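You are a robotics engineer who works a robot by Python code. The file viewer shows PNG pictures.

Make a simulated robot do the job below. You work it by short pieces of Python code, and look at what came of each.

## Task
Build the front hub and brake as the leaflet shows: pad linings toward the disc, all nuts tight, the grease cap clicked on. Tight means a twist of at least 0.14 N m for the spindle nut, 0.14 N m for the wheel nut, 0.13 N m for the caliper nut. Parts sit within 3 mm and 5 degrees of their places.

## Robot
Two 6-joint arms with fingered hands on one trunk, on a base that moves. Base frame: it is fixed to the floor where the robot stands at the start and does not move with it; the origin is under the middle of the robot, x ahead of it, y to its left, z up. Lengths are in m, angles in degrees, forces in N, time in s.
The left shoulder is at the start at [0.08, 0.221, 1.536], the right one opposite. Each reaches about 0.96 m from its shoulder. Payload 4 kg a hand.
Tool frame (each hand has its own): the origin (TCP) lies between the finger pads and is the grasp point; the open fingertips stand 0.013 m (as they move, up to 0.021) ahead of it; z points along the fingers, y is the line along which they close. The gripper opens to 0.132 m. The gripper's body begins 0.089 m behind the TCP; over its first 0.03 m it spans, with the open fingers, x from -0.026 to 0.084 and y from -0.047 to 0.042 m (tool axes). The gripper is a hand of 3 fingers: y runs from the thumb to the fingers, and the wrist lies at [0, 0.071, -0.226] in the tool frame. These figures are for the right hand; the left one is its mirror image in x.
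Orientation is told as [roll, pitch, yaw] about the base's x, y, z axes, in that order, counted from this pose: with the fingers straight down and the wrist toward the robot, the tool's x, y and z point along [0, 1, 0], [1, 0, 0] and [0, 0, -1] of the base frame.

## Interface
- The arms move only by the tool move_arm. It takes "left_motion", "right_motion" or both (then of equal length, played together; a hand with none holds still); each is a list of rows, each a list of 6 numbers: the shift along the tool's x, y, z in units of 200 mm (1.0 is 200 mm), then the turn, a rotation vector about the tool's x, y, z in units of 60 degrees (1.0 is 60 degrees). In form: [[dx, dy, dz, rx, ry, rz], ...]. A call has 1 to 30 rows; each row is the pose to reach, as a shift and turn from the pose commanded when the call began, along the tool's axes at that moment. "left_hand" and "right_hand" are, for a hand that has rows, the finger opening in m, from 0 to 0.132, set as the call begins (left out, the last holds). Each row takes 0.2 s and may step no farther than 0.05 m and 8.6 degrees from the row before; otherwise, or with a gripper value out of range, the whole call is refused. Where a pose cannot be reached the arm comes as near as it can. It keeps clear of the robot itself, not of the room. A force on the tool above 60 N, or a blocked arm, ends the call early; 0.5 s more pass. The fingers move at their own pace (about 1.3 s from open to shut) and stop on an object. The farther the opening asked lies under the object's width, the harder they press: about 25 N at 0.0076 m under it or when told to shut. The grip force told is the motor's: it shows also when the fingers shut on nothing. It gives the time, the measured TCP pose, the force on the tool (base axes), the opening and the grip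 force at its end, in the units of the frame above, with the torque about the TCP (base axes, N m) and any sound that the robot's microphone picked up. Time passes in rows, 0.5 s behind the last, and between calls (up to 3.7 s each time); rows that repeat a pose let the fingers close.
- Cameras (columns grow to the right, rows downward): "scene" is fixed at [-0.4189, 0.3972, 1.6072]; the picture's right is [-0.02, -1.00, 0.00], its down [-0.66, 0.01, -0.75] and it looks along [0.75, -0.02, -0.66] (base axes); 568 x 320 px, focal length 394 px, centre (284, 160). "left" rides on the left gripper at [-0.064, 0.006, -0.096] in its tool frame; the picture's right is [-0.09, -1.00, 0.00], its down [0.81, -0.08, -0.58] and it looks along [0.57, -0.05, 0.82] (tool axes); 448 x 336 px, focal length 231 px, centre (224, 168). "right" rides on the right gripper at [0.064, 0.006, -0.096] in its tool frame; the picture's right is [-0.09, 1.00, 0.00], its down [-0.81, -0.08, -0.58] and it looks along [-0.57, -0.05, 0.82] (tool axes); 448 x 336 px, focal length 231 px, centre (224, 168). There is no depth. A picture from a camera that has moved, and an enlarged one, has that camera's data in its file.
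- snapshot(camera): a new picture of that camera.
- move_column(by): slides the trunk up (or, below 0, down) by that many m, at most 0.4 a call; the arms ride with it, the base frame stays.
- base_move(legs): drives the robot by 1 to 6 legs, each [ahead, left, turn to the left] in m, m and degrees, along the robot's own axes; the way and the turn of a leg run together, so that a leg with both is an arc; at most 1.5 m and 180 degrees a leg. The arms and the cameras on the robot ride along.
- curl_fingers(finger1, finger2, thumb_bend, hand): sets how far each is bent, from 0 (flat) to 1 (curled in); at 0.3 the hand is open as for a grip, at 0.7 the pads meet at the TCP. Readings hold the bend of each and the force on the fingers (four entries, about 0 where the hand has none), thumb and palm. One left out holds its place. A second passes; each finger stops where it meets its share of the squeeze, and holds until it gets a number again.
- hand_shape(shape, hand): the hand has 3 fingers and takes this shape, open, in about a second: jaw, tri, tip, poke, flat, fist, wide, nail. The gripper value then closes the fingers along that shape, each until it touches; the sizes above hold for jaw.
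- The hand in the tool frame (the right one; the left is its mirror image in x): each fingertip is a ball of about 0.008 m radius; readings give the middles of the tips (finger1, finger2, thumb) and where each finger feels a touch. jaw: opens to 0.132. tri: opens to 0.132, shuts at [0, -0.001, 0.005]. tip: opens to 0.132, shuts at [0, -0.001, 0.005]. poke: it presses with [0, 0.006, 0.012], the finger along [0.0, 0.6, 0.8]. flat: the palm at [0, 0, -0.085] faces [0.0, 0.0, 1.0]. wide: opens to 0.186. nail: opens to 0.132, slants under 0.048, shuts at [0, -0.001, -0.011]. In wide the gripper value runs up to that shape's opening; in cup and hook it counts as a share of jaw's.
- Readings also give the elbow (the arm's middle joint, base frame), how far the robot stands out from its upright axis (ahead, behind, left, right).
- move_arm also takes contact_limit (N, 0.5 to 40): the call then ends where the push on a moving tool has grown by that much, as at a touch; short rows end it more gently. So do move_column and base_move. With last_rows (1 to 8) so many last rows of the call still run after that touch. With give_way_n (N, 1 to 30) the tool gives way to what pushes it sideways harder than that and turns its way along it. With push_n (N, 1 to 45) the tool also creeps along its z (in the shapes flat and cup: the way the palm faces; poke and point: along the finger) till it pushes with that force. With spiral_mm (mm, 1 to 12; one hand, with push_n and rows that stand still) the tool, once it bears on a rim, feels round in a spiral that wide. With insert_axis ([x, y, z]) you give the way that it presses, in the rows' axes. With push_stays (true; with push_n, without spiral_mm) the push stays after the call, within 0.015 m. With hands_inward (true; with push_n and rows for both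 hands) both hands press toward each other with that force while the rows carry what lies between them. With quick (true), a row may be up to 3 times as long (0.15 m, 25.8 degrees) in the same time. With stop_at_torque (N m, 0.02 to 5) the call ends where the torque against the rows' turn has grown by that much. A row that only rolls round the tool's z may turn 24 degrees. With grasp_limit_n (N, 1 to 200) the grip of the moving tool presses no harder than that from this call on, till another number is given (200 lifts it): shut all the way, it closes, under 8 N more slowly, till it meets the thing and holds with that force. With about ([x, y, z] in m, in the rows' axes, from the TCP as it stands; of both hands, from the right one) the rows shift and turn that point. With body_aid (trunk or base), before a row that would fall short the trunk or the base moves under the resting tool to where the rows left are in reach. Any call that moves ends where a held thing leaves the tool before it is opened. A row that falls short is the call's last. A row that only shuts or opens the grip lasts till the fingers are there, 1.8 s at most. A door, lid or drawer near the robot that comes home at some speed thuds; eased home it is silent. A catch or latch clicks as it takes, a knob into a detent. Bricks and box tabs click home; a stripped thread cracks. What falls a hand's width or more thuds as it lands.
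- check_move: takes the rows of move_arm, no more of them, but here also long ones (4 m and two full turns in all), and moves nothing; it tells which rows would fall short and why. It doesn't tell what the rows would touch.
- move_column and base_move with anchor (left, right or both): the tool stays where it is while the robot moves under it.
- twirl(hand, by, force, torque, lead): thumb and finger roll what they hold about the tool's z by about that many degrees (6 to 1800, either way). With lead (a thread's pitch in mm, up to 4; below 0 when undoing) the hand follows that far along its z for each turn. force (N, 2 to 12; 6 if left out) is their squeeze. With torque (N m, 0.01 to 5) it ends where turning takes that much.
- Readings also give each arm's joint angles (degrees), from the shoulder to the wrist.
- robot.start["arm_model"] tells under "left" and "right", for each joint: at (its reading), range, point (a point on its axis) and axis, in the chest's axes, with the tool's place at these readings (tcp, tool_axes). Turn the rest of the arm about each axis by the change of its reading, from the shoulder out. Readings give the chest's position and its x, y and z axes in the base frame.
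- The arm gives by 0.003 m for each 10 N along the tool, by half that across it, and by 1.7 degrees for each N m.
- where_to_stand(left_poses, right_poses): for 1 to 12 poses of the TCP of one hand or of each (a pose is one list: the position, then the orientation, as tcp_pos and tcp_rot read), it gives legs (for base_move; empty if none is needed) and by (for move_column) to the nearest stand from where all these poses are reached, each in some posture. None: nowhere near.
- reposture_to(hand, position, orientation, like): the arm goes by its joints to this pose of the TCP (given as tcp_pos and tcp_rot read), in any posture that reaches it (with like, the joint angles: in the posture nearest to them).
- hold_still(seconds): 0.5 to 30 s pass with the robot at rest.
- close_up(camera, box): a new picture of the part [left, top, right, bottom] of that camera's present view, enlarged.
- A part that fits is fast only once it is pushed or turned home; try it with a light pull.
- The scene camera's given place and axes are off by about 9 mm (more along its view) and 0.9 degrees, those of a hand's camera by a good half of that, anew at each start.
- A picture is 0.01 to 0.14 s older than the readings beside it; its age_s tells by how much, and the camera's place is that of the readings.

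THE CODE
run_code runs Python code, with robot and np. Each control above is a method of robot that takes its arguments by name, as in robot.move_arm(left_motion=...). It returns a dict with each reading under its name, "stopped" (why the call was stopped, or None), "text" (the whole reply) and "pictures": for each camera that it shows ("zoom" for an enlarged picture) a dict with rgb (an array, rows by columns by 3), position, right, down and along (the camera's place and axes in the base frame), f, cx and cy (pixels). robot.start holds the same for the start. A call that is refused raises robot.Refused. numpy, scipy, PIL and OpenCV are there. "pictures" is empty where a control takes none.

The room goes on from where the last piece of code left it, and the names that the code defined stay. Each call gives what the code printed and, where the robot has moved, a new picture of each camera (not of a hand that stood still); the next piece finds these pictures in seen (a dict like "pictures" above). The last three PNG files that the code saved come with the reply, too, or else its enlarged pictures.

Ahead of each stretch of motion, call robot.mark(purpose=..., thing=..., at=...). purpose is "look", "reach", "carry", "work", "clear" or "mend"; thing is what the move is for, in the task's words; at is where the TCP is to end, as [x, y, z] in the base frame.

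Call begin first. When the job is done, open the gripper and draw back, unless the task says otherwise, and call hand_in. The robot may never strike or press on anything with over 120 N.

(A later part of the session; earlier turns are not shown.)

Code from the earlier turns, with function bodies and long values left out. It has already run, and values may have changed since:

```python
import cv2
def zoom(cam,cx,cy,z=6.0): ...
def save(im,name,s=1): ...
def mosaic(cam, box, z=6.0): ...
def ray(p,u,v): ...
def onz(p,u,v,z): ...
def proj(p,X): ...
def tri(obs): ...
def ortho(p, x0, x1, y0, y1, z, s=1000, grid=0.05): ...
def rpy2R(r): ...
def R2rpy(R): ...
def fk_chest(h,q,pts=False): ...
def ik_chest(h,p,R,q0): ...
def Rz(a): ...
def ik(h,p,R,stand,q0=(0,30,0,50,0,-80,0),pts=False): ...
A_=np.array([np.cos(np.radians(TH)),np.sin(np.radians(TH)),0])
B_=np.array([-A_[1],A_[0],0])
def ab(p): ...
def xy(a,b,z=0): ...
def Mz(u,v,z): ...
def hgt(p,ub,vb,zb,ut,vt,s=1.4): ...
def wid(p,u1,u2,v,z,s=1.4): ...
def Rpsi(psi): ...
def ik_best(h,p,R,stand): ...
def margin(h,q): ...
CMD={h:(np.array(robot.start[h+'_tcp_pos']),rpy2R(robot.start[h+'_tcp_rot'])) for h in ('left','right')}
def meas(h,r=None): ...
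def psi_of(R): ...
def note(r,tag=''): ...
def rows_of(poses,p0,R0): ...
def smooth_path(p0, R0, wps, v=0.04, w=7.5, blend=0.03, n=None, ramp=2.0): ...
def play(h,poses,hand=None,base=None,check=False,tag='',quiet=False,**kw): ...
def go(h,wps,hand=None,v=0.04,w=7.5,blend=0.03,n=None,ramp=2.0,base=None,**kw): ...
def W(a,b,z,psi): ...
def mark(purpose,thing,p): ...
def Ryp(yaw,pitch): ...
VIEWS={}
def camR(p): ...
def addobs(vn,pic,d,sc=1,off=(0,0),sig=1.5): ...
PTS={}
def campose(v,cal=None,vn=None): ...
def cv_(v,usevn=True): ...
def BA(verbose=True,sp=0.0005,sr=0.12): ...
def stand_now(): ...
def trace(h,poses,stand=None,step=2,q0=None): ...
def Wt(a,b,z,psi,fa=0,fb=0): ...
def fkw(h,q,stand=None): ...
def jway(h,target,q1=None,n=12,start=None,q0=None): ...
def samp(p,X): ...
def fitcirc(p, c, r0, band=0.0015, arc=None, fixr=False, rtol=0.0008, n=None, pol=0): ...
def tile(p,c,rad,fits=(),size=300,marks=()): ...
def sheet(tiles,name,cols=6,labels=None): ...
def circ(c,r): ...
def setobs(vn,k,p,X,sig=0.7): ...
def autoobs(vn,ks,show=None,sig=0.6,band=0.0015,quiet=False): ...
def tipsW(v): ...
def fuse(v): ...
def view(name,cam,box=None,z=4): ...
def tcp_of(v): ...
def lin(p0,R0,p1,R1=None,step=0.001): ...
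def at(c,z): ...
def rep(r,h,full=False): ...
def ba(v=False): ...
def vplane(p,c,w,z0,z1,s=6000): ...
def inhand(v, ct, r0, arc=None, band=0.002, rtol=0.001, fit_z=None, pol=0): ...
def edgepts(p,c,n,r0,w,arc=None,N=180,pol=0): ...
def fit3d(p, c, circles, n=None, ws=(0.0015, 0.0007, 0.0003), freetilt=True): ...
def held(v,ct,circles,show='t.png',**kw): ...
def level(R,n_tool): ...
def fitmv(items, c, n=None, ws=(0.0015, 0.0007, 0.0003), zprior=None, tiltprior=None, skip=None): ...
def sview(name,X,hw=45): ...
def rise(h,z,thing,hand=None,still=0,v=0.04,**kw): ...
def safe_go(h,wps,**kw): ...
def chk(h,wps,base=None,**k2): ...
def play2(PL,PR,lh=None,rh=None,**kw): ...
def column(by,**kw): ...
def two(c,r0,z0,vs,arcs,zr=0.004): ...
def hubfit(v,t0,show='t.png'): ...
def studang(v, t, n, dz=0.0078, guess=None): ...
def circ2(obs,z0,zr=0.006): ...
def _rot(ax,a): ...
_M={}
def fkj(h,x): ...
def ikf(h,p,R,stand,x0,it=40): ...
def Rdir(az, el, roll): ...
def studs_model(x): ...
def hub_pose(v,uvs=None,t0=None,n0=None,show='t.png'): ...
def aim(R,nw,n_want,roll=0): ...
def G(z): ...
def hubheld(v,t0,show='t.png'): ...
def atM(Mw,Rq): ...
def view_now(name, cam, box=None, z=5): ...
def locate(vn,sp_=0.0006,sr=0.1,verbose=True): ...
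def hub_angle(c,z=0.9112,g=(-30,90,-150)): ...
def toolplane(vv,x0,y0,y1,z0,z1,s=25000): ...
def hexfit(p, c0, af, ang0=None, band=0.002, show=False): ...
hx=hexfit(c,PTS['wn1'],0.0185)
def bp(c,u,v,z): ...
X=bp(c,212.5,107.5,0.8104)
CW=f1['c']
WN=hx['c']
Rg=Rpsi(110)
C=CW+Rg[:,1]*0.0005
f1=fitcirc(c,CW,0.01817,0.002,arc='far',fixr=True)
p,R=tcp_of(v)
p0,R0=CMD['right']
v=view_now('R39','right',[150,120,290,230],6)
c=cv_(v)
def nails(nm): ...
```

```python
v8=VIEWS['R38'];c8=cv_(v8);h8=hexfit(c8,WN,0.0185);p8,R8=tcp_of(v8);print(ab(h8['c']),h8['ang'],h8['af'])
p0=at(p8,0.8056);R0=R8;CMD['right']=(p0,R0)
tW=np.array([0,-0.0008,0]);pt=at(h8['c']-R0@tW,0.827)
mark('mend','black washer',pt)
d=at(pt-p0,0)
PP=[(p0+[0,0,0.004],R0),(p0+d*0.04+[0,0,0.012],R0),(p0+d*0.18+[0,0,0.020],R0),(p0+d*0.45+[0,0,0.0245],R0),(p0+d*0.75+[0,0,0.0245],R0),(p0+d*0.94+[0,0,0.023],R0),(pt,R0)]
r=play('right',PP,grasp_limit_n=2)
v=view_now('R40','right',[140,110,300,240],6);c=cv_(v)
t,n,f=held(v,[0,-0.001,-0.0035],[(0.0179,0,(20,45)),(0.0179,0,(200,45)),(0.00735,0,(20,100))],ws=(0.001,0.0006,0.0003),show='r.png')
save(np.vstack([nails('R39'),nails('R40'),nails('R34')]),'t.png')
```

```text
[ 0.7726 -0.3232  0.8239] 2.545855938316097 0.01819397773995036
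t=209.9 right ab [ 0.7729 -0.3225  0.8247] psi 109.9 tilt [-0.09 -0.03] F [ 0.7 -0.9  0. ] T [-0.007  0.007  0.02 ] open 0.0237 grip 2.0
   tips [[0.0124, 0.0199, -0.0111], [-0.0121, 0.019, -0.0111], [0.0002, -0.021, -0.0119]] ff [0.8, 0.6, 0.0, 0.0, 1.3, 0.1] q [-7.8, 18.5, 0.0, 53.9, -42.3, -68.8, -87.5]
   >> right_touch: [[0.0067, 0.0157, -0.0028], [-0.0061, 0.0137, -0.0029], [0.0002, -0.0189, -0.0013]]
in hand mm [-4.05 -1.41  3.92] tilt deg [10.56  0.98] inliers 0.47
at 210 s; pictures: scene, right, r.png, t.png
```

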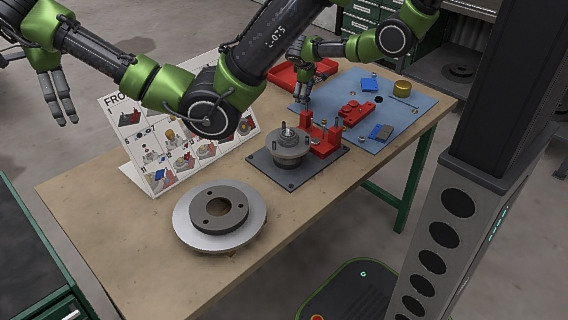

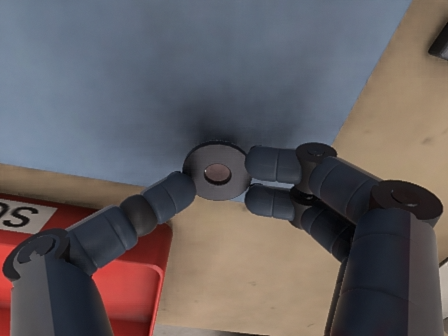

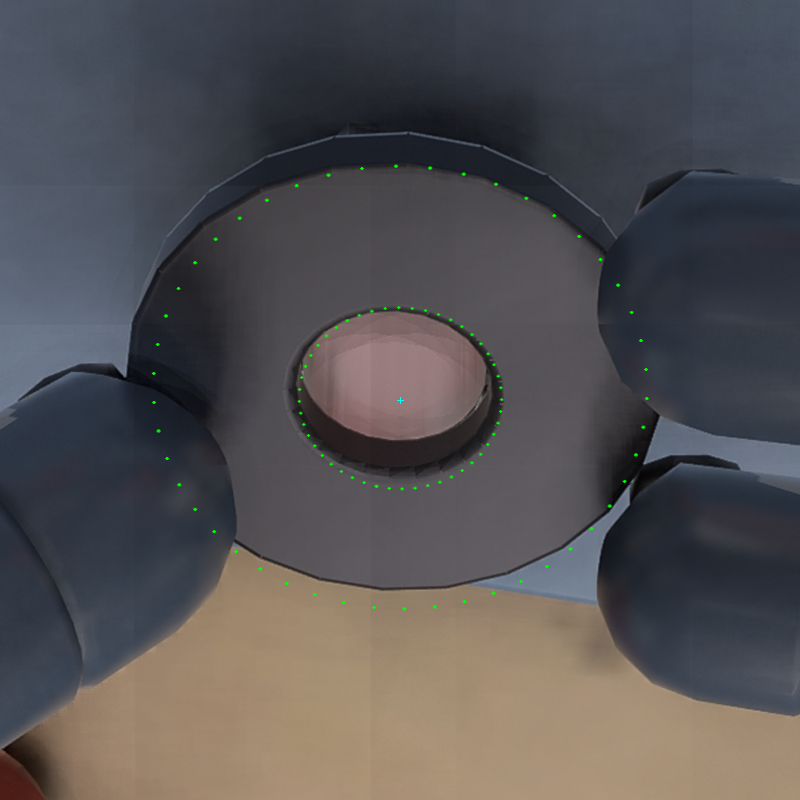

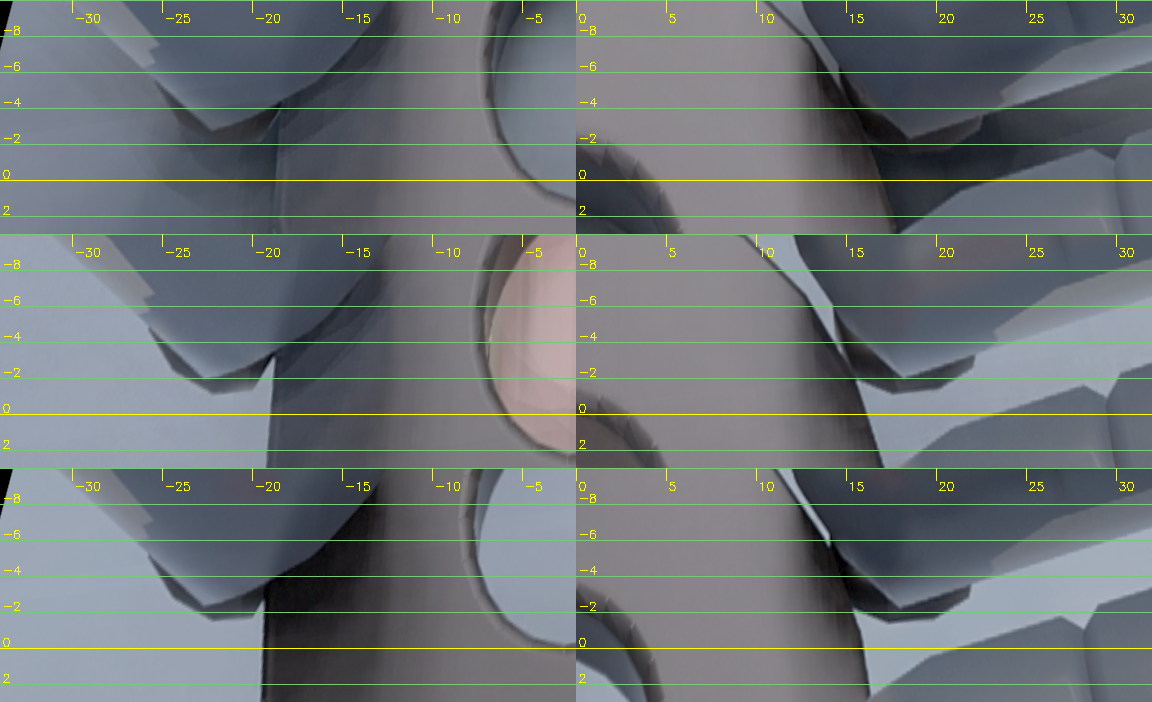

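```python
p0,R0=CMD['right']
pt2=p0+[0,0,-0.0112]
mark('mend','black washer',pt2)
r=play('right',[(p0,R0)]*2+smooth_path(p0,R0,[(pt2,R0)],n=3,ramp=1),hand=0.046)
v=view('R41','right',[130,110,310,260],6);c=cv_(v);p,R=tcp_of(v)
f1=fitcirc(c,at(h8['c'],0.8272),0.0180,0.003,arc=(20,80),fixr=True);print(ab(f1['c']),f1['frac'],'in tool',(R.T@(f1['c']-p)*1000).round(2),ab(p))
save(tile(c,f1['c'],0.035,[f1],900),'t.png')
```

```text
t=212.2 right ab [ 0.7733 -0.3237  0.8148] psi 110.0 tilt [0. 0.] F [0.3 0.6 0.8] T [-0.041 -0.044  0.01 ] open 0.0456 grip 0.1
   tips [[0.0118, 0.0308, -0.011], [-0.0113, 0.0305, -0.0096], [0.0001, -0.0322, -0.0115]] ff [0.0, 0.0, 0.0, 0.0, 0.0, 0.0] q [-7.7, 19.7, 0.0, 50.1, -43.1, -66.9, -85.6]
[ 0.773  -0.3248  0.8272] 0.8722222222222222 in tool [  0.86  -0.55 -12.4 ] [ 0.7736 -0.324   0.8148]
at 212 s; pictures: scene, right, t.png
```

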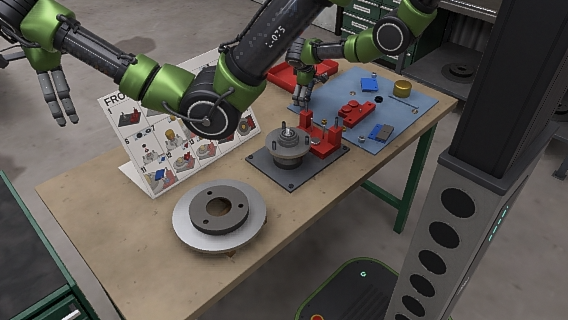

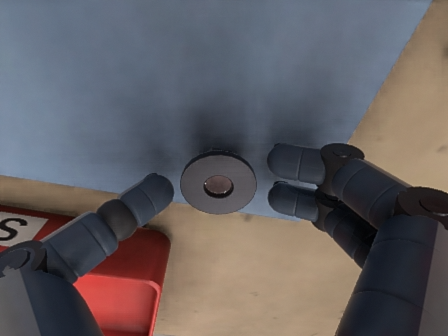

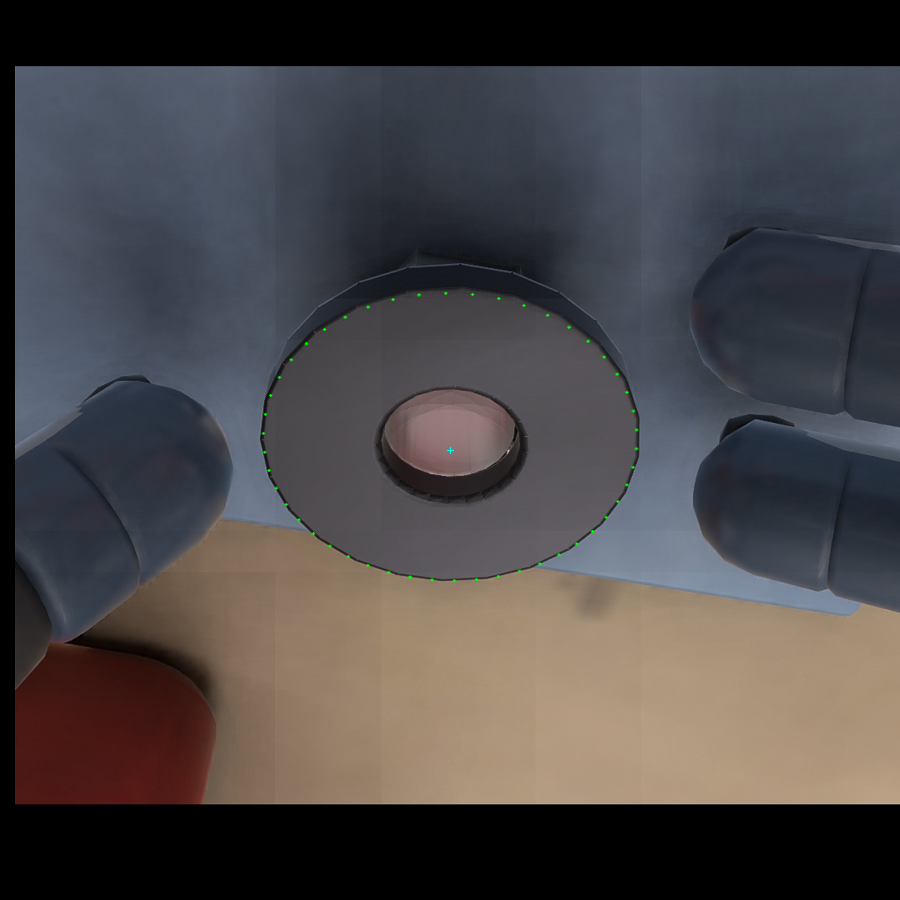

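```python
CMD['right']=tcp_of(v);p0,R0=CMD['right'];p1=p0+[0,0,-0.0013]
r=play('right',[(p1,R0)]*3,hand=0.0,grasp_limit_n=4)
v=view('R42','right',[150,120,290,230],6);c=cv_(v)
CW2=[(0.0180,0,(20,45)),(0.0180,0,(200,45)),(0.0073,0,(20,100))]
t,n,f=held(v,[0.0,0.0003,-0.0137],CW2,ws=(0.001,0.0006,0.0003),show='r.png')
```

```text
t=213.3 right ab [ 0.7722 -0.3221  0.8132] psi 110.0 tilt [0. 0.] F [ 0.1  0.3 -0.3] T [-0.022  0.021 -0.02 ] open 0.0283 grip 3.0
   tips [[0.0125, 0.0232, -0.0114], [-0.012, 0.0227, -0.01], [-0.0001, -0.0236, -0.0116]] ff [1.6, 1.2, 0.0, 0.0, 2.8, 0.0] q [-7.8, 19.6, 0.0, 50.2, -43.1, -66.8, -85.5]
   >> right_touch: [[0.0084, 0.017, -0.0116], [-0.0077, 0.0156, -0.0114], [-0.0009, -0.0154, -0.0116]]
in hand mm [  0.05   1.2  -13.22] tilt deg [ 0.71 -0.11] inliers 0.7
at 213 s; pictures: scene, right, r.png
```

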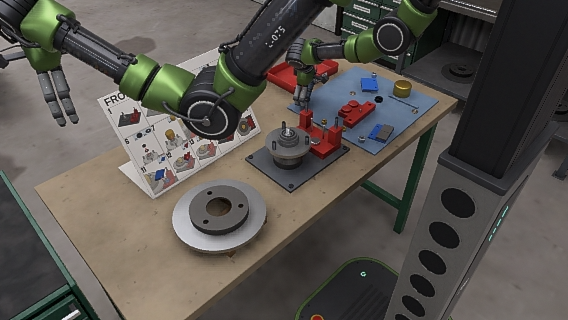

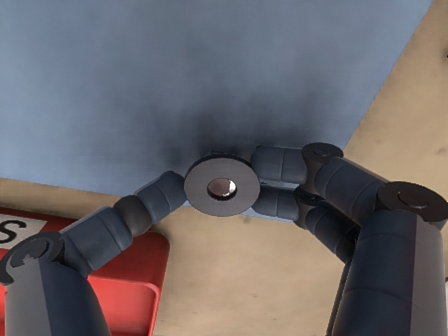

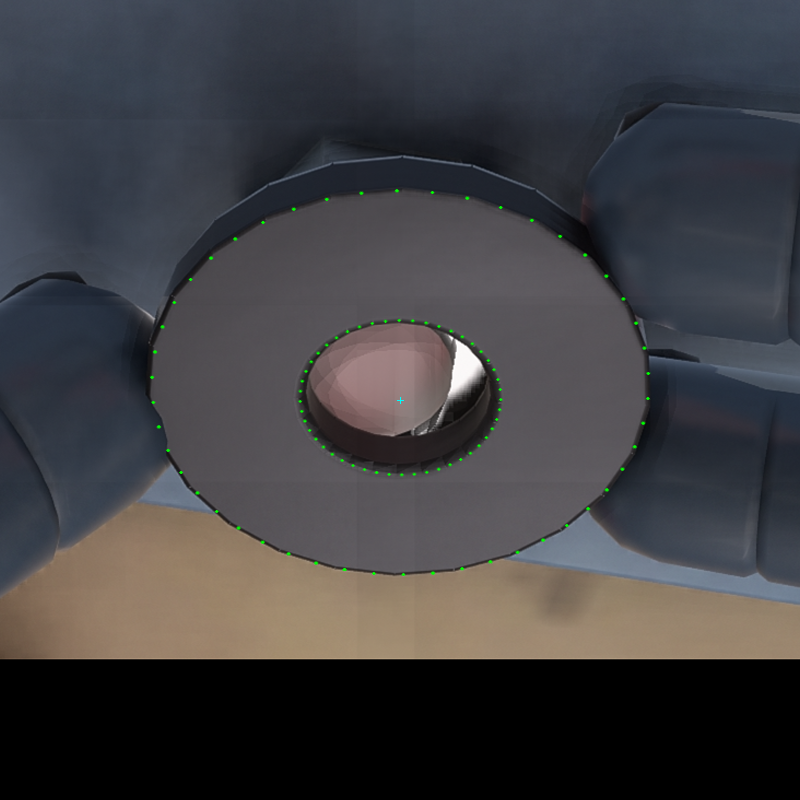

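```python
CMD['right']=tcp_of(v);p0,R0=CMD['right'];tW=t.copy()
Rp=Rpsi(160);ph=at(PTS['sp']-Rp@tW,0.929)
mark('carry','black washer',at(ph,0.914))
wps=[(at(p0,0.87),Rpsi(111)),W(0.735,-0.27,0.945,122),W(0.69,-0.17,0.958,140),(at(ph,0.955),Rp),(ph,Rp)]
r=safe_go('right',wps,v=0.03,blend=0.02,ramp=2.5)
v=view('R43','right');c=cv_(v)
t,n,f=held(v,tW,CW2,ws=(0.001,0.0006,0.0003))
def hubfit(c): 
    g=fit3d(c,at(PTS['sp'],0.903),[(0.02904,0,'near'),(0.06836,-0.020,None)],ws=(0.003,0.001,0.0004));print('hub',ab(g['c']),ab(g['n']),round(g['inl'],2));return g
g=hubfit(c);print('washer',ab(f['c']),ab(f['n']))
save(tile(c,f['c'],0.035,f['fits']+g['fits']+[circ(at(g['c'],0.933),0.005)],900),'t.png')
```

```text
t=217.4 right ab [ 0.5957 -0.062   0.931 ] psi 160.0 tilt [-0.09  0.03] F [0. 0. 0.] T [0.007 0.021 0.   ] open 0.0285 grip 4.0
   tips [[0.0125, 0.0232, -0.0114], [-0.012, 0.0225, -0.0111], [0.0001, -0.0232, -0.012]] ff [2.1, 1.6, 0.0, 0.0, 3.5, 0.0] q [-48.6, -1.0, 0.0, 97.0, -37.2, -81.1, -110.3]
   >> right_touch: [[0.0087, 0.0176, -0.0113], [-0.0081, 0.017, -0.0119], [-0.0005, -0.0159, -0.0117]]
in hand mm [ -0.19   1.87 -13.63] tilt deg [1.62 1.58] inliers 0.73
hub [ 0.5963 -0.06    0.9046] [-0.0016 -0.0045  1.    ] 0.97
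washer [ 0.5946 -0.0608  0.9455] [-0.0336 -0.0183  0.9993]
at 217 s; pictures: scene, right, t.png
```

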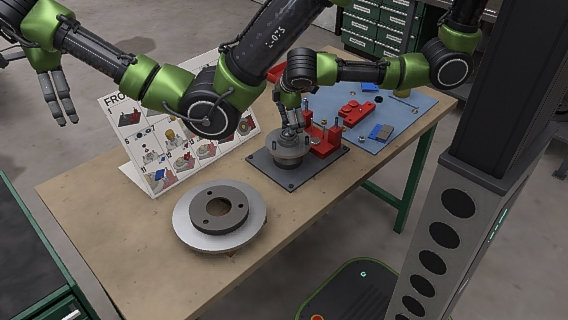

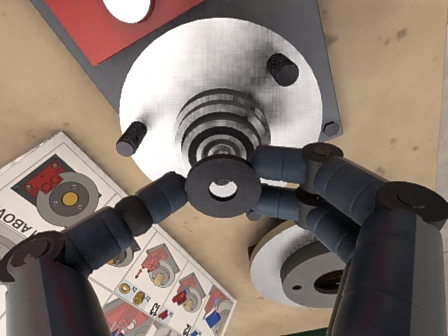

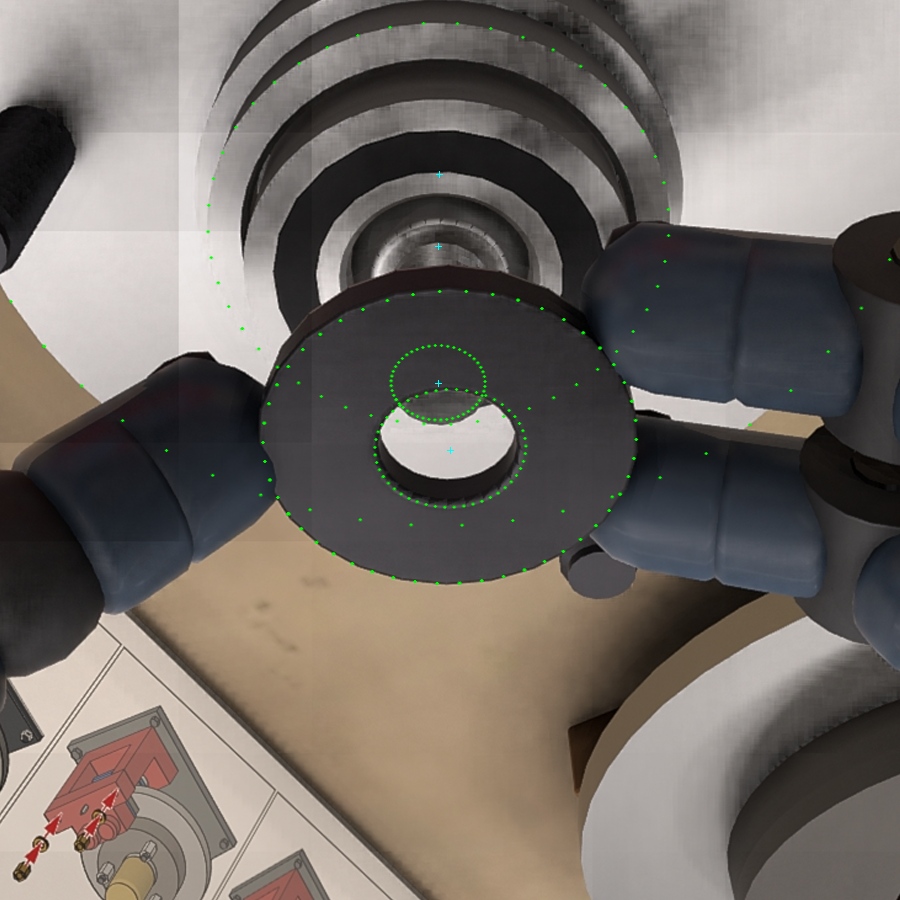

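```python
CMD['right']=tcp_of(v);p0,R0=CMD['right']
d=at(g['c']-f['c'],0);p1=p0+d+[0,0,-0.004];zt=g['c'][2]+0.0093+0.0025
r=play('right',[(p0+d*0.8+[0,0,-0.002],R0),(p1,R0)]+lin(p1,R0,at(p1,zt),step=0.002),contact_limit=2.0)
v=view_now('R44','right',[130,80,310,240],6);c=cv_(v)
save(c,'t.png')
```

```text
t=220.0 right ab [ 0.5994 -0.0598  0.914 ] psi 160.0 tilt [-0.19  0.07] F [ 2.  -0.1 -0.5] T [-0.001  0.042 -0.02 ] open 0.0225 grip 4.0
   tips [[0.0126, 0.0177, -0.0103], [-0.0119, 0.0181, -0.0115], [-0.0005, -0.0195, -0.0118]] ff [0.0, 0.0, 0.0, 0.1, 2.2, 0.0] q [-48.4, -0.4, 0.0, 93.5, -37.4, -78.7, -108.7]
   >> right_touch: [-, -, [0.0006, -0.0135, -0.0148]]
   >> stopped in row 8 (right hand): the held thing left the tool; the commanded pose is now the measured one
at 223 s; pictures: scene, right, t.png
```

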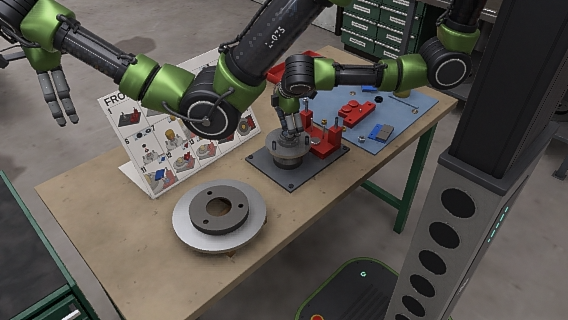

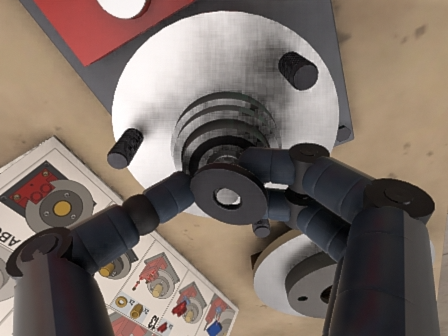

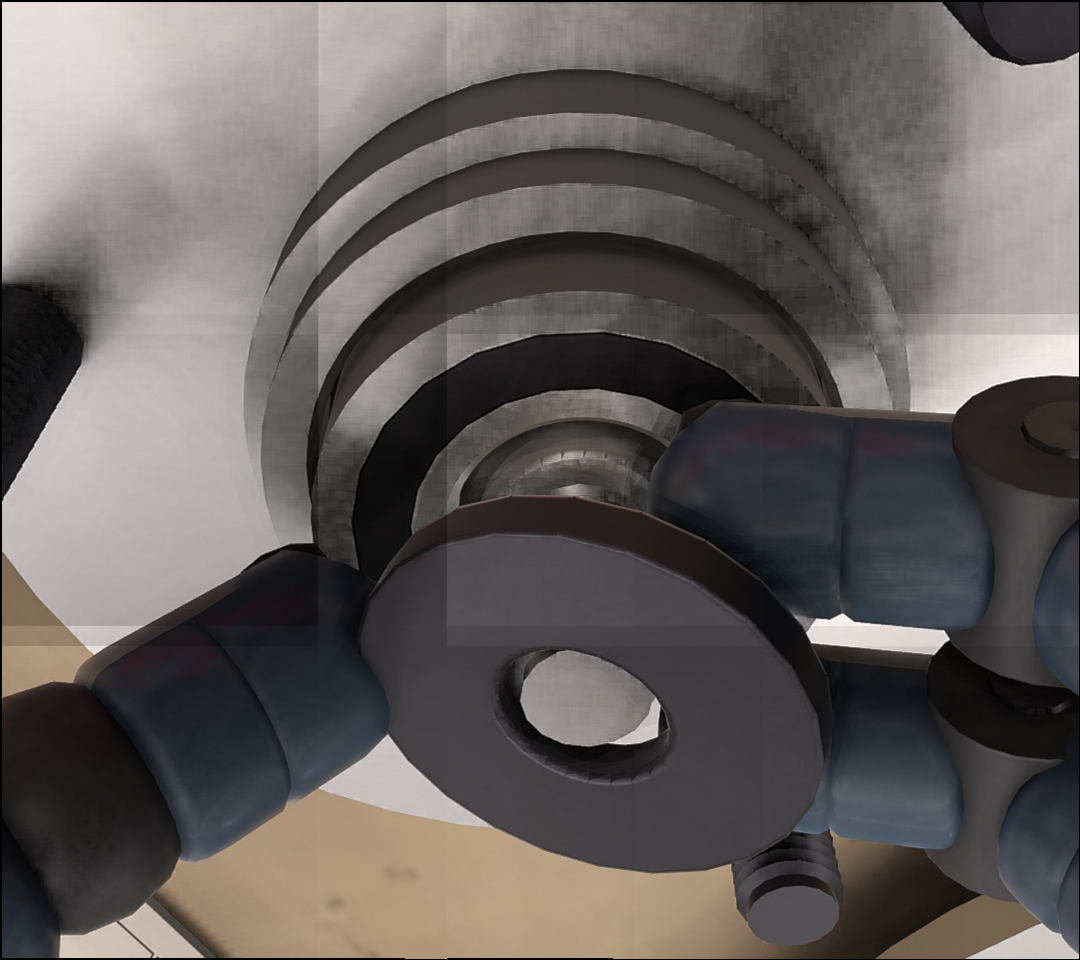

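```python
v=view_now('R45','right');c=cv_(v);g=hubfit(c);p,R=tcp_of(v);print(ab(p))
v4=VIEWS['R44'];c4=cv_(v4)
n0=R@np.array([0,-np.sin(0.4),-np.cos(0.4)])
best=None
o,dd=ray(c4,583,714)
for zz in (0.932,0.934,0.936,0.938):
    X=o+dd*(zz-o[2])/dd[2]
    for tl in (0.25,0.35,0.45):
        n0=R@np.array([0,-np.sin(tl),-np.cos(tl)])
        f=fit3d(c4,X,[(0.0180,0,(70,100)),(0.0180,0,(250,60)),(0.0073,0,(70,100))],n0,ws=(0.001,0.0006,0.0003))
        if best is None or f['inl']>best['inl']: best=f
f=best;print(ab(f['c']),ab(f['n']),f['inl'],'rel hub',(ab(f['c']-g['c'])*1000).round(1))
save(tile(c4,f['c'],0.025,f['fits']+[circ(at(g['c'],g['c'][2]+0.030),0.005)],800),'t.png')
s=sview('Sx',at(PTS['sp'],0.925),16);save(s,'s.png',4)
```

```text
hub [ 0.596  -0.0604  0.9041] [ 0.0011 -0.0027  1.    ] 0.9
[ 0.5998 -0.0603  0.9142]
[ 0.5963 -0.0597  0.9349] [ 0.3251 -0.0383  0.9449] 0.6456521739130435 rel hub [ 0.3  0.8 30.8]
at 259 s; pictures: t.png, s.png
```

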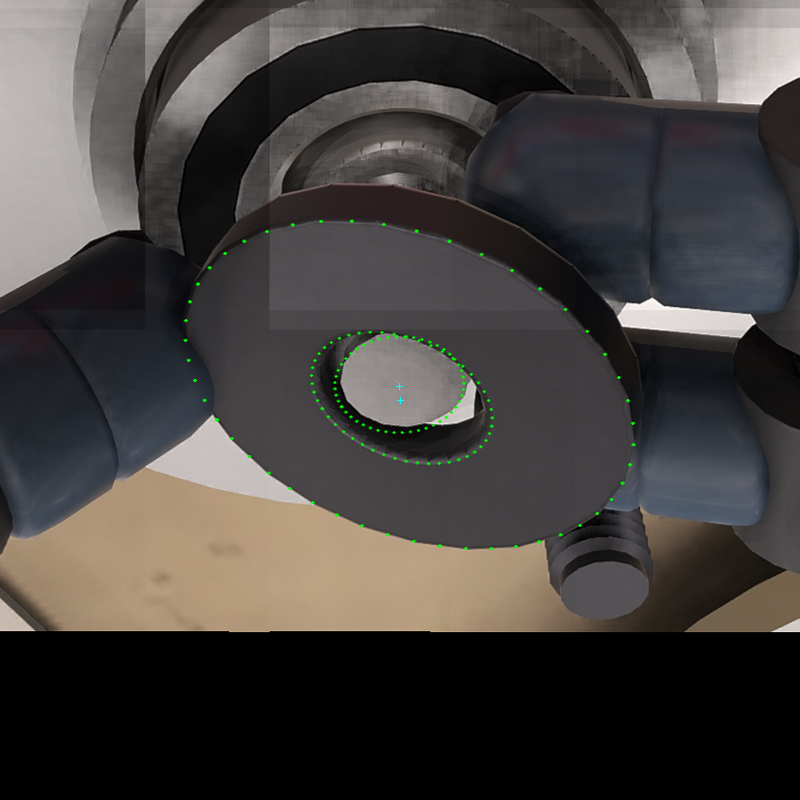

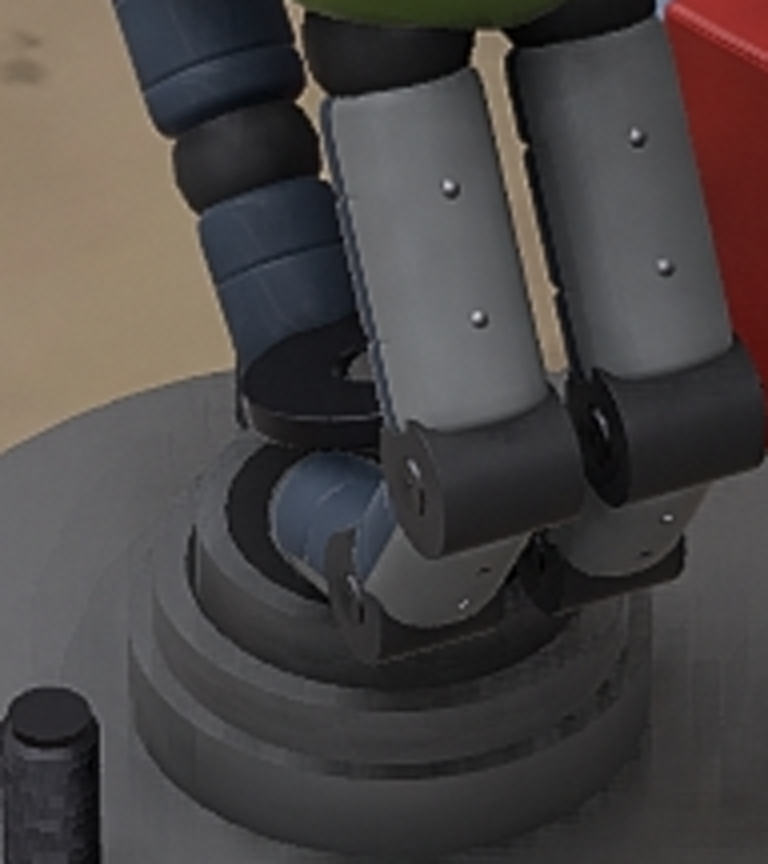

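```python
CMD['right']=tcp_of(v);p0,R0=CMD['right']
mark('clear','black washer',p0+[0,0,0.002])
r=play('right',[(p0,R0),(p0+xy(-0.001,0,0.001),R0),(p0+xy(-0.002,0,0.002),R0)],hand=0.046)
v=view('R46','right',[130,80,310,240],5);c=cv_(v);save(c,'t.png')
```

```text
t=260.8 right ab [ 0.5973 -0.0603  0.9149] psi 160.0 tilt [-0.09  0.03] F [ 0.4 -0.1 -0.4] T [-0.014 -0.015 -0.02 ] open 0.045 grip 0.0
   tips [[0.0114, 0.0299, -0.0103], [-0.0121, 0.0301, -0.0098], [-0.0006, -0.0321, -0.012]] ff [0.1, 0.0, 0.1, 0.1, 0.0, 0.0] q [-48.6, -0.7, 0.0, 94.1, -37.5, -79.1, -108.7]
at 261 s; pictures: scene, right, t.png
```

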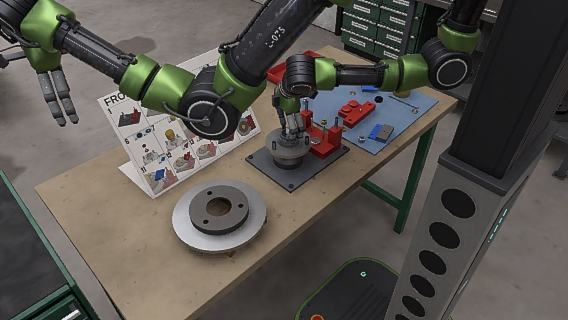

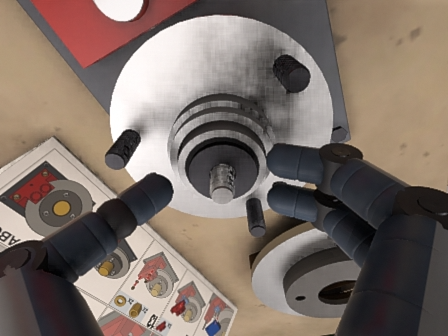

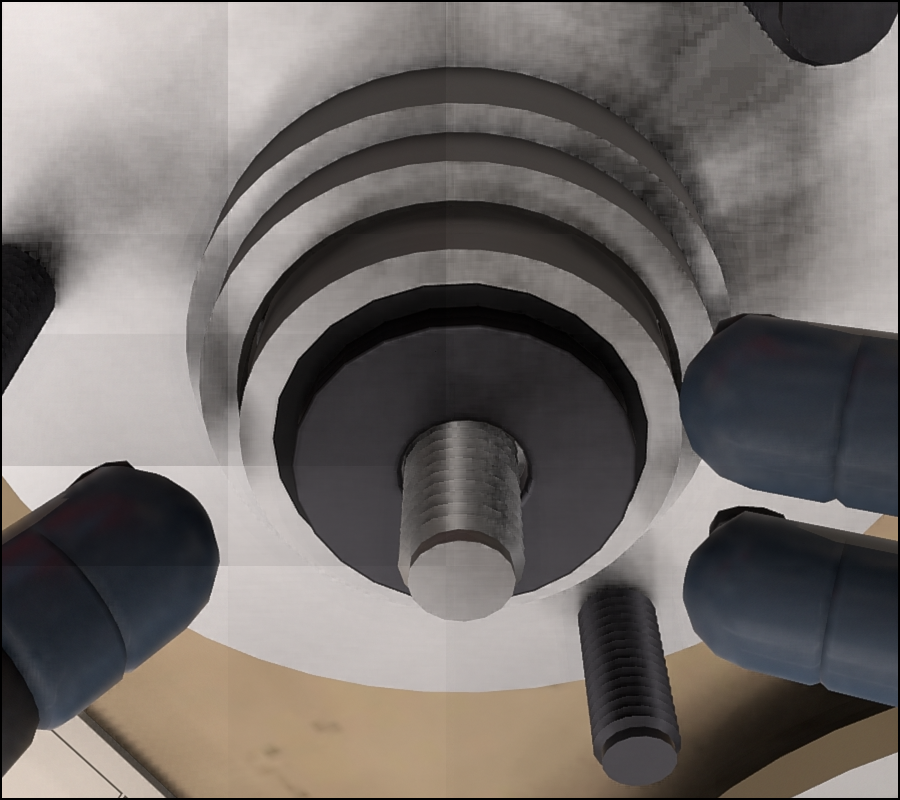

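```python
T=[];L_=[];HEX={}
for k,af in (('bn',0.027),('wn1',0.0185),('wn2',0.0185),('wn3',0.0185),('gn1',0.0165),('gn2',0.0165)):
    cand=[]
    for nm,vv in VIEWS.items():
        if vv['cam']!='right' or nm in ('Rx','Rv'): continue
        cc=cv_(vv);X=PTS[k];d=X-np.array(cc['position'])
        if d@cc['along']<0.05: continue
        uv=proj(cc,X);H_,W_=cc['rgb'].shape[:2]
        if not(60<uv[0]<W_-60 and 60<uv[1]<H_-60): continue
        if cc['rgb'][int(uv[1]),int(uv[0])].sum()==0: continue
        cand.append((np.linalg.norm(d)**2/max(-d[2],1e-3),nm))
    cand.sort()
    for _,nm in cand[:3]:
        cc=cv_(VIEWS[nm]);h_=hexfit(cc,PTS[k],af,band=0.0015)
        print(k,nm,ab(h_['c']),round(h_['ang'],1),round(h_['af']*1000,1),round(h_['score'],2))
        T.append(tile(cc,h_['c'],af*0.8,[],200,h_['V']));L_.append(k+' '+nm)
sheet(T,'t.png',6,L_)
```

```text
bn R2 [ 0.5939 -0.5278  0.8201] 7.3 26.9 2.72
bn R3 [ 0.5943 -0.5277  0.8201] 7.0 27.0 2.4
bn R4 [ 0.5945 -0.5278  0.8201] 7.1 27.0 2.31
wn1 R41 [ 0.7702 -0.3226  0.8239] 42.9 19.0 0.63
wn1 R42 [ 0.7711 -0.3253  0.8239] 49.3 18.4 0.63
wn1 R40 [ 0.7702 -0.3246  0.8239] 0.3 18.3 0.65
wn3 R2 [ 0.709  -0.6583  0.8241] 42.5 18.3 2.17
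wn3 R12 [ 0.7101 -0.6574  0.8241] 41.5 18.1 2.2
wn3 R3 [ 0.709  -0.658   0.8241] 55.9 18.5 0.39
gn1 R30 [ 0.6429 -0.2801  0.8194] 28.4 16.1 2.36
gn1 R35 [ 0.6435 -0.2806  0.8194] 29.2 16.2 2.56
gn1 R37 [ 0.6434 -0.2807  0.8194] 28.6 16.1 2.33
gn2 R13 [ 0.5712 -0.2961  0.8195] 26.3 17.0 2.31
gn2 R6 [ 0.5714 -0.2958  0.8195] 27.7 16.2 2.39
at 261 s; pictures: t.png
```

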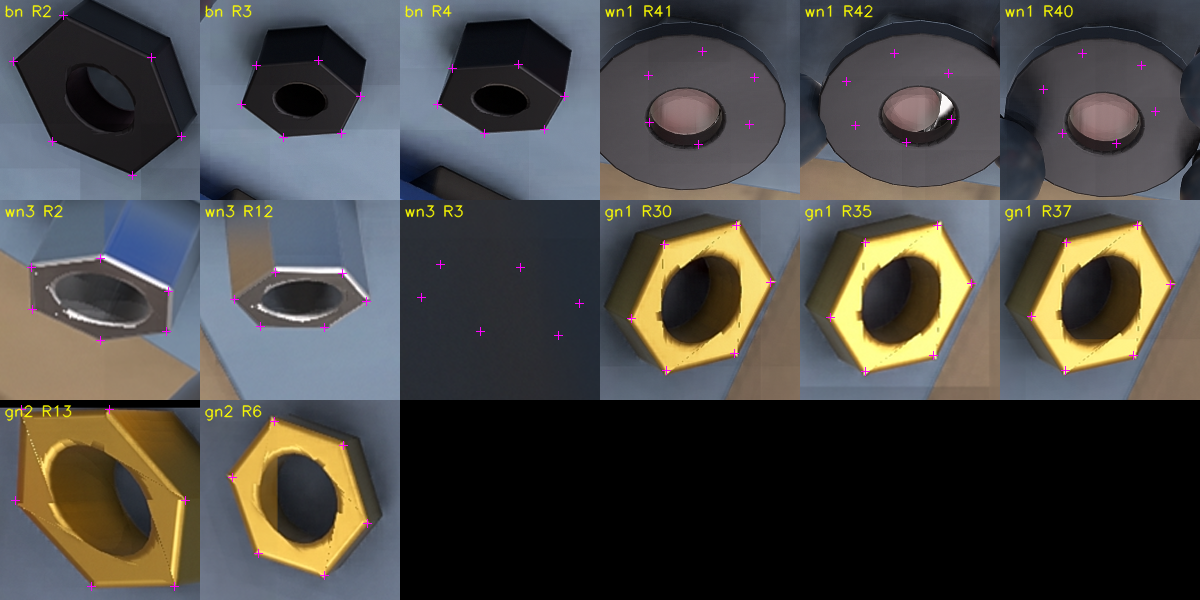

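```python
a=toolplane(VIEWS['R46'],0.0215,0.0,0.095,-0.075,0.02,6000);b=toolplane(VIEWS['R45'],0.0215,0.0,0.095,-0.075,0.02,6000);d_=toolplane(VIEWS['R45'],0.010,-0.095,0.0,-0.075,0.02,6000)
e=toolplane(VIEWS['R27'],0.0215,0.0,0.095,-0.075,0.02,6000);f_=toolplane(VIEWS['R27'],0.010,-0.095,0.0,-0.075,0.02,6000)
def tp2(vv,x0,y0,y1,z0=-0.07,z1=0.02,s=6000):
    cc=cv_(vv);pp,RR=tcp_of(vv)
    Y,Z=np.meshgrid(np.arange(y0,y1,1/s),np.arange(z0,z1,1/s));X=pp+np.stack([np.full_like(Y,x0),Y,Z],-1)@RR.T
    im=(np.clip(samp(cc,X)[0]/255.,0,1)**0.55*255).astype(np.uint8)
    for z in np.arange(-70,21,10):
        for y in np.arange(-100,101,10):
            cv2.drawMarker(im,(int((y/1000-y0)*s),int((z/1000-z0)*s)),(255,255,0),0,5,1)
        cv2.putText(im,'%d'%z,(2,int((z/1000-z0)*s)-2),0,0.4,(255,255,0),1)
    for y in np.arange(-100,101,10): cv2.putText(im,'%d'%y,(int((y/1000-y0)*s)+2,im.shape[0]-4),0,0.4,(255,255,0),1)
    return im
v=view('R47','right')
top=np.hstack([tp2(VIEWS['R47'],0.010,-0.095,0.0),tp2(VIEWS['R47'],0.0215,0,0.095)]);bot=np.hstack([tp2(VIEWS['R29'],0.010,-0.095,0.0),tp2(VIEWS['R29'],0.0215,0,0.095)])
save(np.vstack([top,bot]),'t.png')
def ortho(cc,a0,a1,b0,b1,z,s=3000):
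    Bq,Aq=np.meshgrid(np.arange(b1,b0,-1/s),np.arange(a1,a0,-1/s));X=Aq[...,None]*A_+Bq[...,None]*B_+[0,0,z]
    im,ok=samp(cc,X);im=(im*ok[...,None]*(((X-np.array(cc['position']))@cc['along'])>0)[...,None]).astype(np.uint8)
    for a in np.arange(np.ceil(a0*50)/50,a1,0.02):
        cv2.putText(im,'%.2f'%a,(2,int((a1-a)*s)+4),0,0.4,(255,255,0),1)
        for b in np.arange(np.ceil(b0*50)/50,b1,0.02): cv2.drawMarker(im,(int((b1-b)*s),int((a1-a)*s)),(255,255,0),0,5,1)
    for b in np.arange(np.ceil(b0*50)/50,b1,0.02): cv2.putText(im,'%.2f'%b,(int((b1-b)*s)-18,12),0,0.4,(255,255,0),1)
    return im
save(ortho(cv_(VIEWS['R2']),0.44,0.76,-0.70,-0.30,0.825),'mat.png')
```

```text
at 261 s; pictures: t.png, mat.png
```

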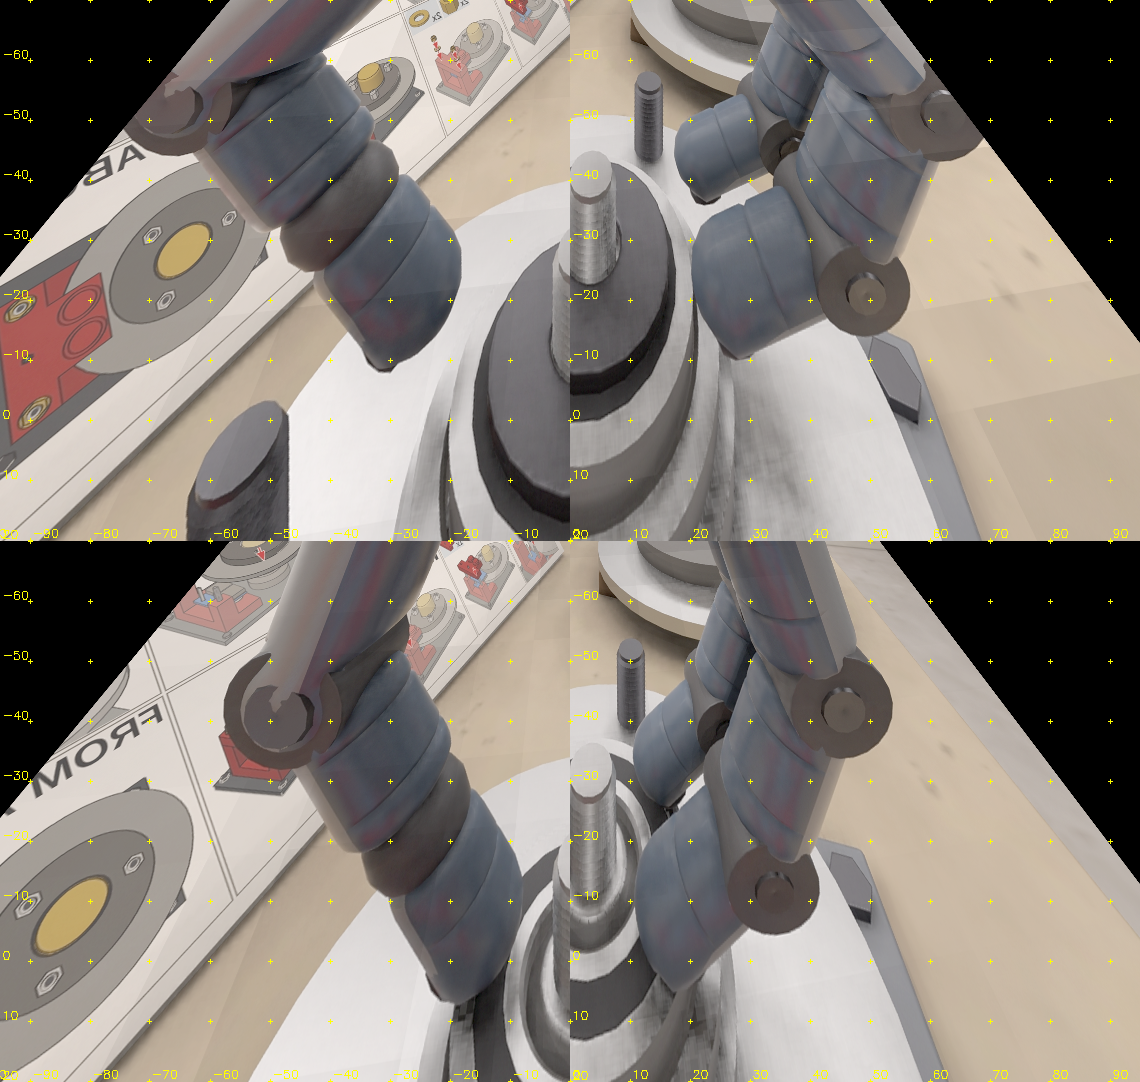

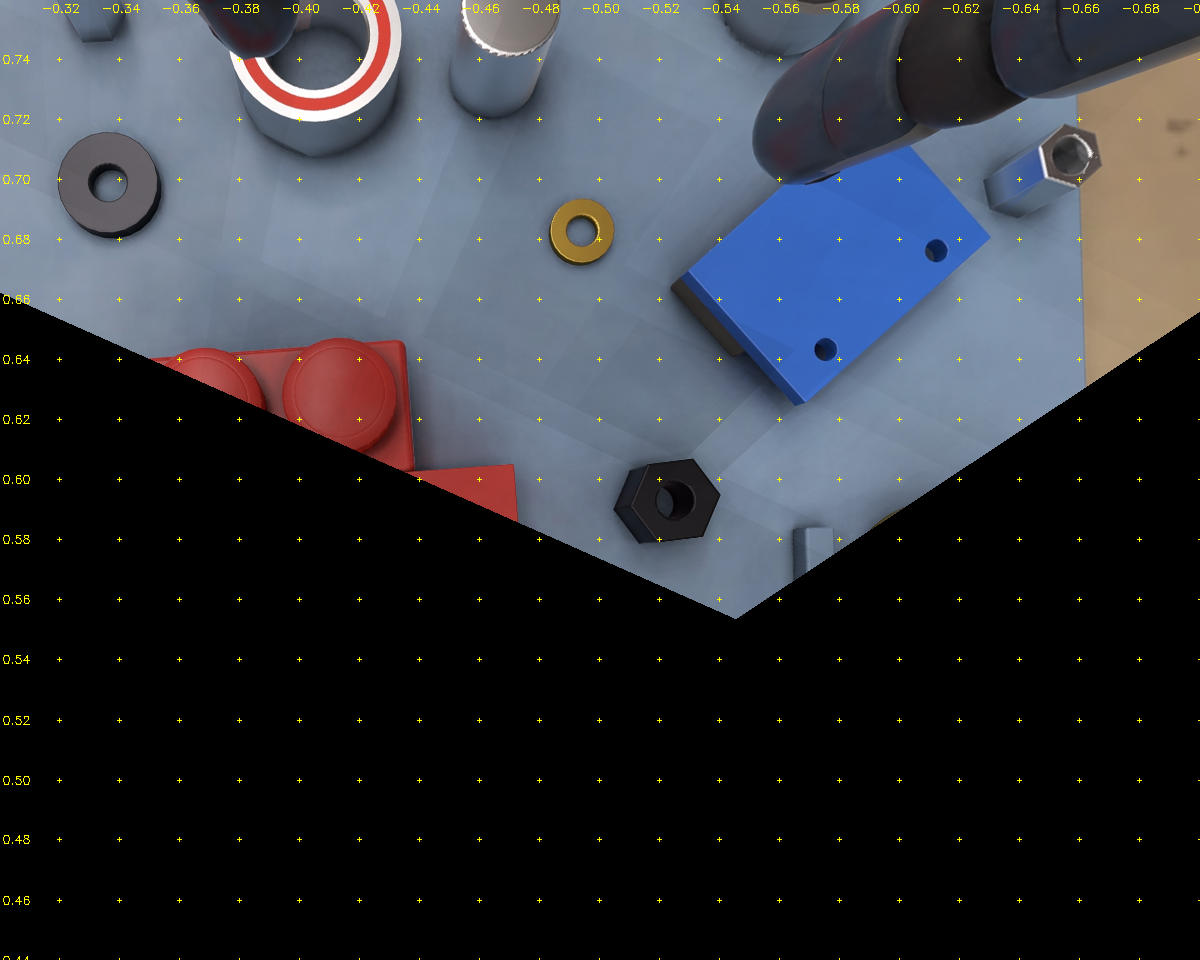

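```python
st=stand_now();print(st)
B=ab(PTS['bn'])
for psi in (-53,-20,7,20,37,50,67,127):
    out=[]
    for z in (0.807,0.86,0.95):
        q,e=ik_best('right',*W(B[0],B[1],z,psi),st);out.append((round(e,1),round(margin('right',q)),q.round(0).tolist()))
    print(psi,out)
print(_M['right'][5])
S=ab(PTS['sp'])
for psi in range(60,230,15):
    q,e=ik_best('right',*W(S[0],S[1],0.925,psi),st);print(psi,round(e,1),round(margin('right',q)),q.round(0))
```

```text
(np.float64(0.2094018313799143), np.float64(0.06413309490786633), np.float64(43.48862073926786), np.float64(1.5341))
-53 [(np.float64(0.0), 6, [37.0, 16.0, 0.0, 54.0, 11.0, -109.0, 16.0]), (np.float64(17.2), 0, [36.0, 11.0, 0.0, 69.0, 12.0, -115.0, 19.0]), (np.float64(71.0), 0, [35.0, -0.0, 0.0, 95.0, 14.0, -115.0, 24.0])]
-20 [(np.float64(0.0), 6, [31.0, 16.0, 0.0, 54.0, -8.0, -109.0, -11.0]), (np.float64(20.4), 0, [32.0, 11.0, 0.0, 68.0, -8.0, -115.0, -13.0]), (np.float64(74.7), 0, [32.0, -1.0, 0.0, 95.0, -10.0, -115.0, -17.0])]
7 [(np.float64(0.0), 10, [27.0, 13.0, 0.0, 57.0, -22.0, -105.0, -34.0]), (np.float64(0.0), 0, [27.0, 10.0, 0.0, 72.0, -24.0, -115.0, -38.0]), (np.float64(48.9), 0, [29.0, 2.0, 0.0, 94.0, -26.0, -115.0, -47.0])]
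20 [(np.float64(0.0), 14, [26.0, 12.0, 0.0, 60.0, -28.0, -101.0, -44.0]), (np.float64(0.0), 5, [26.0, 8.0, 0.0, 74.0, -29.0, -110.0, -49.0]), (np.float64(29.4), 0, [27.0, 3.0, 0.0, 94.0, -32.0, -115.0, -59.0])]
37 [(np.float64(0.0), 21, [24.0, 8.0, 0.0, 64.0, -34.0, -94.0, -57.0]), (np.float64(0.0), 13, [24.0, 6.0, 0.0, 77.0, -35.0, -102.0, -63.0]), (np.float64(0.0), 0, [24.0, 4.0, 0.0, 94.0, -38.0, -115.0, -73.0])]
50 [(np.float64(0.0), 27, [23.0, 6.0, 0.0, 67.0, -38.0, -88.0, -67.0]), (np.float64(0.0), 19, [23.0, 3.0, 0.0, 80.0, -38.0, -96.0, -73.0]), (np.float64(0.0), 8, [23.0, 2.0, 0.0, 97.0, -40.0, -107.0, -83.0])]
67 [(np.float64(0.0), 25, [23.0, 2.0, 0.0, 72.0, 139.0, 78.0, 100.0]), (np.float64(0.0), 24, [23.0, -0.0, 0.0, 84.0, 140.0, 86.0, 94.0]), (np.float64(0.0), 18, [23.0, -1.0, 0.0, 100.0, -40.0, -97.0, -96.0])]
127 [(np.float64(0.0), 29, [29.0, -7.0, 0.0, 82.0, -24.0, -40.0, -143.0]), (np.float64(0.0), 25, [29.0, -9.0, 0.0, 93.0, -20.0, -48.0, -147.0]), (np.float64(0.0), 19, [29.0, -10.0, 0.0, 109.0, -17.0, -63.0, -153.0])]
[[-107.  107.]
 [ -66.  124.]
 [   2.  147.]
 [-164.  164.]
 [-115.  115.]
 [-172.  172.]]
60 52.9 0 [ -41.    9.    0.   80.  -14. -115.  -24.]
75 37.8 0 [ -43.   10.    0.   80.  -23. -115.  -40.]
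90 16.5 0 [ -45.   10.    0.   81.  -30. -115.  -53.]
105 0.0 2 [ -47.   10.    0.   83.  -36. -113.  -66.]
120 0.0 10 [ -49.    7.    0.   86.  -39. -105.  -78.]
135 0.0 19 [-49.   4.   0.  90. 140.  96.  90.]
150 0.0 29 [ -49.    1.    0.   93.  -39.  -86. -102.]
165 0.0 38 [ -48.   -1.    0.   96.  -36.  -77. -114.]
180 0.0 43 [ -46.   -4.    0.   99.  -30.  -68. -129.]
195 0.0 26 [ -44.   -5.    0.  100.  -21.  -61. -146.]
210 0.0 5 [ -41.   -6.    0.  101.   -8.  -56. -167.]
225 0.0 1 [-38.  -6.   0. 101.   6. -56. 171.]
at 261 s; pictures: none, as the robot has not moved
```

```python
CMD['right']=tcp_of(VIEWS['R47']);p0,R0=CMD['right'];B=ab(PTS['bn'])
wps=[(at(p0,0.958),Rpsi(158)),W(0.61,-0.25,0.955,118),W(0.60,-0.46,0.915,68),W(B[0],B[1],0.875,50),W(B[0],B[1],0.845,48)]
mark('reach','spindle nut',xy(B[0],B[1],0.8085))
PP=smooth_path(p0,R0,wps,v=0.04,blend=0.025)
# the fingers narrow only once they are above the spindle's tip
r=safe_go('right',wps,hand=0.036,v=0.04,blend=0.025)
v=view('R48','right');c=cv_(v)
hb=hexfit(c,PTS['bn'],0.027,7,band=0.003);p,R=tcp_of(v)
print(ab(hb['c']),hb['ang'],hb['af'],'tcp',ab(p),(R.T@(hb['c']-p)*1000).round(1))
save(tile(c,hb['c'],0.07,[],900,hb['V']),'t.png')
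```

```text
t=265.1 right ab [ 0.5958 -0.5274  0.8444] psi 48.2 tilt [-0.21 -0.08] F [-0.3 -0.6  0.2] T [-0.029  0.028  0.02 ] open 0.0364 grip 0.2
   tips [[0.0129, 0.0252, -0.0111], [-0.0128, 0.027, -0.0109], [0.0006, -0.0267, -0.0114]] ff [0.0, 0.0, 0.1, 0.1, 0.0, 0.1] q [23.2, 3.5, 0.0, 77.4, -37.7, -94.7, -69.8]
[ 0.5936 -0.5268  0.8201] 7.318801099852256 0.02698949477232955 tcp [ 0.5956 -0.5266  0.8447] [ 1.3 -1.4 24.6]
at 265 s; pictures: scene, right, t.png
```

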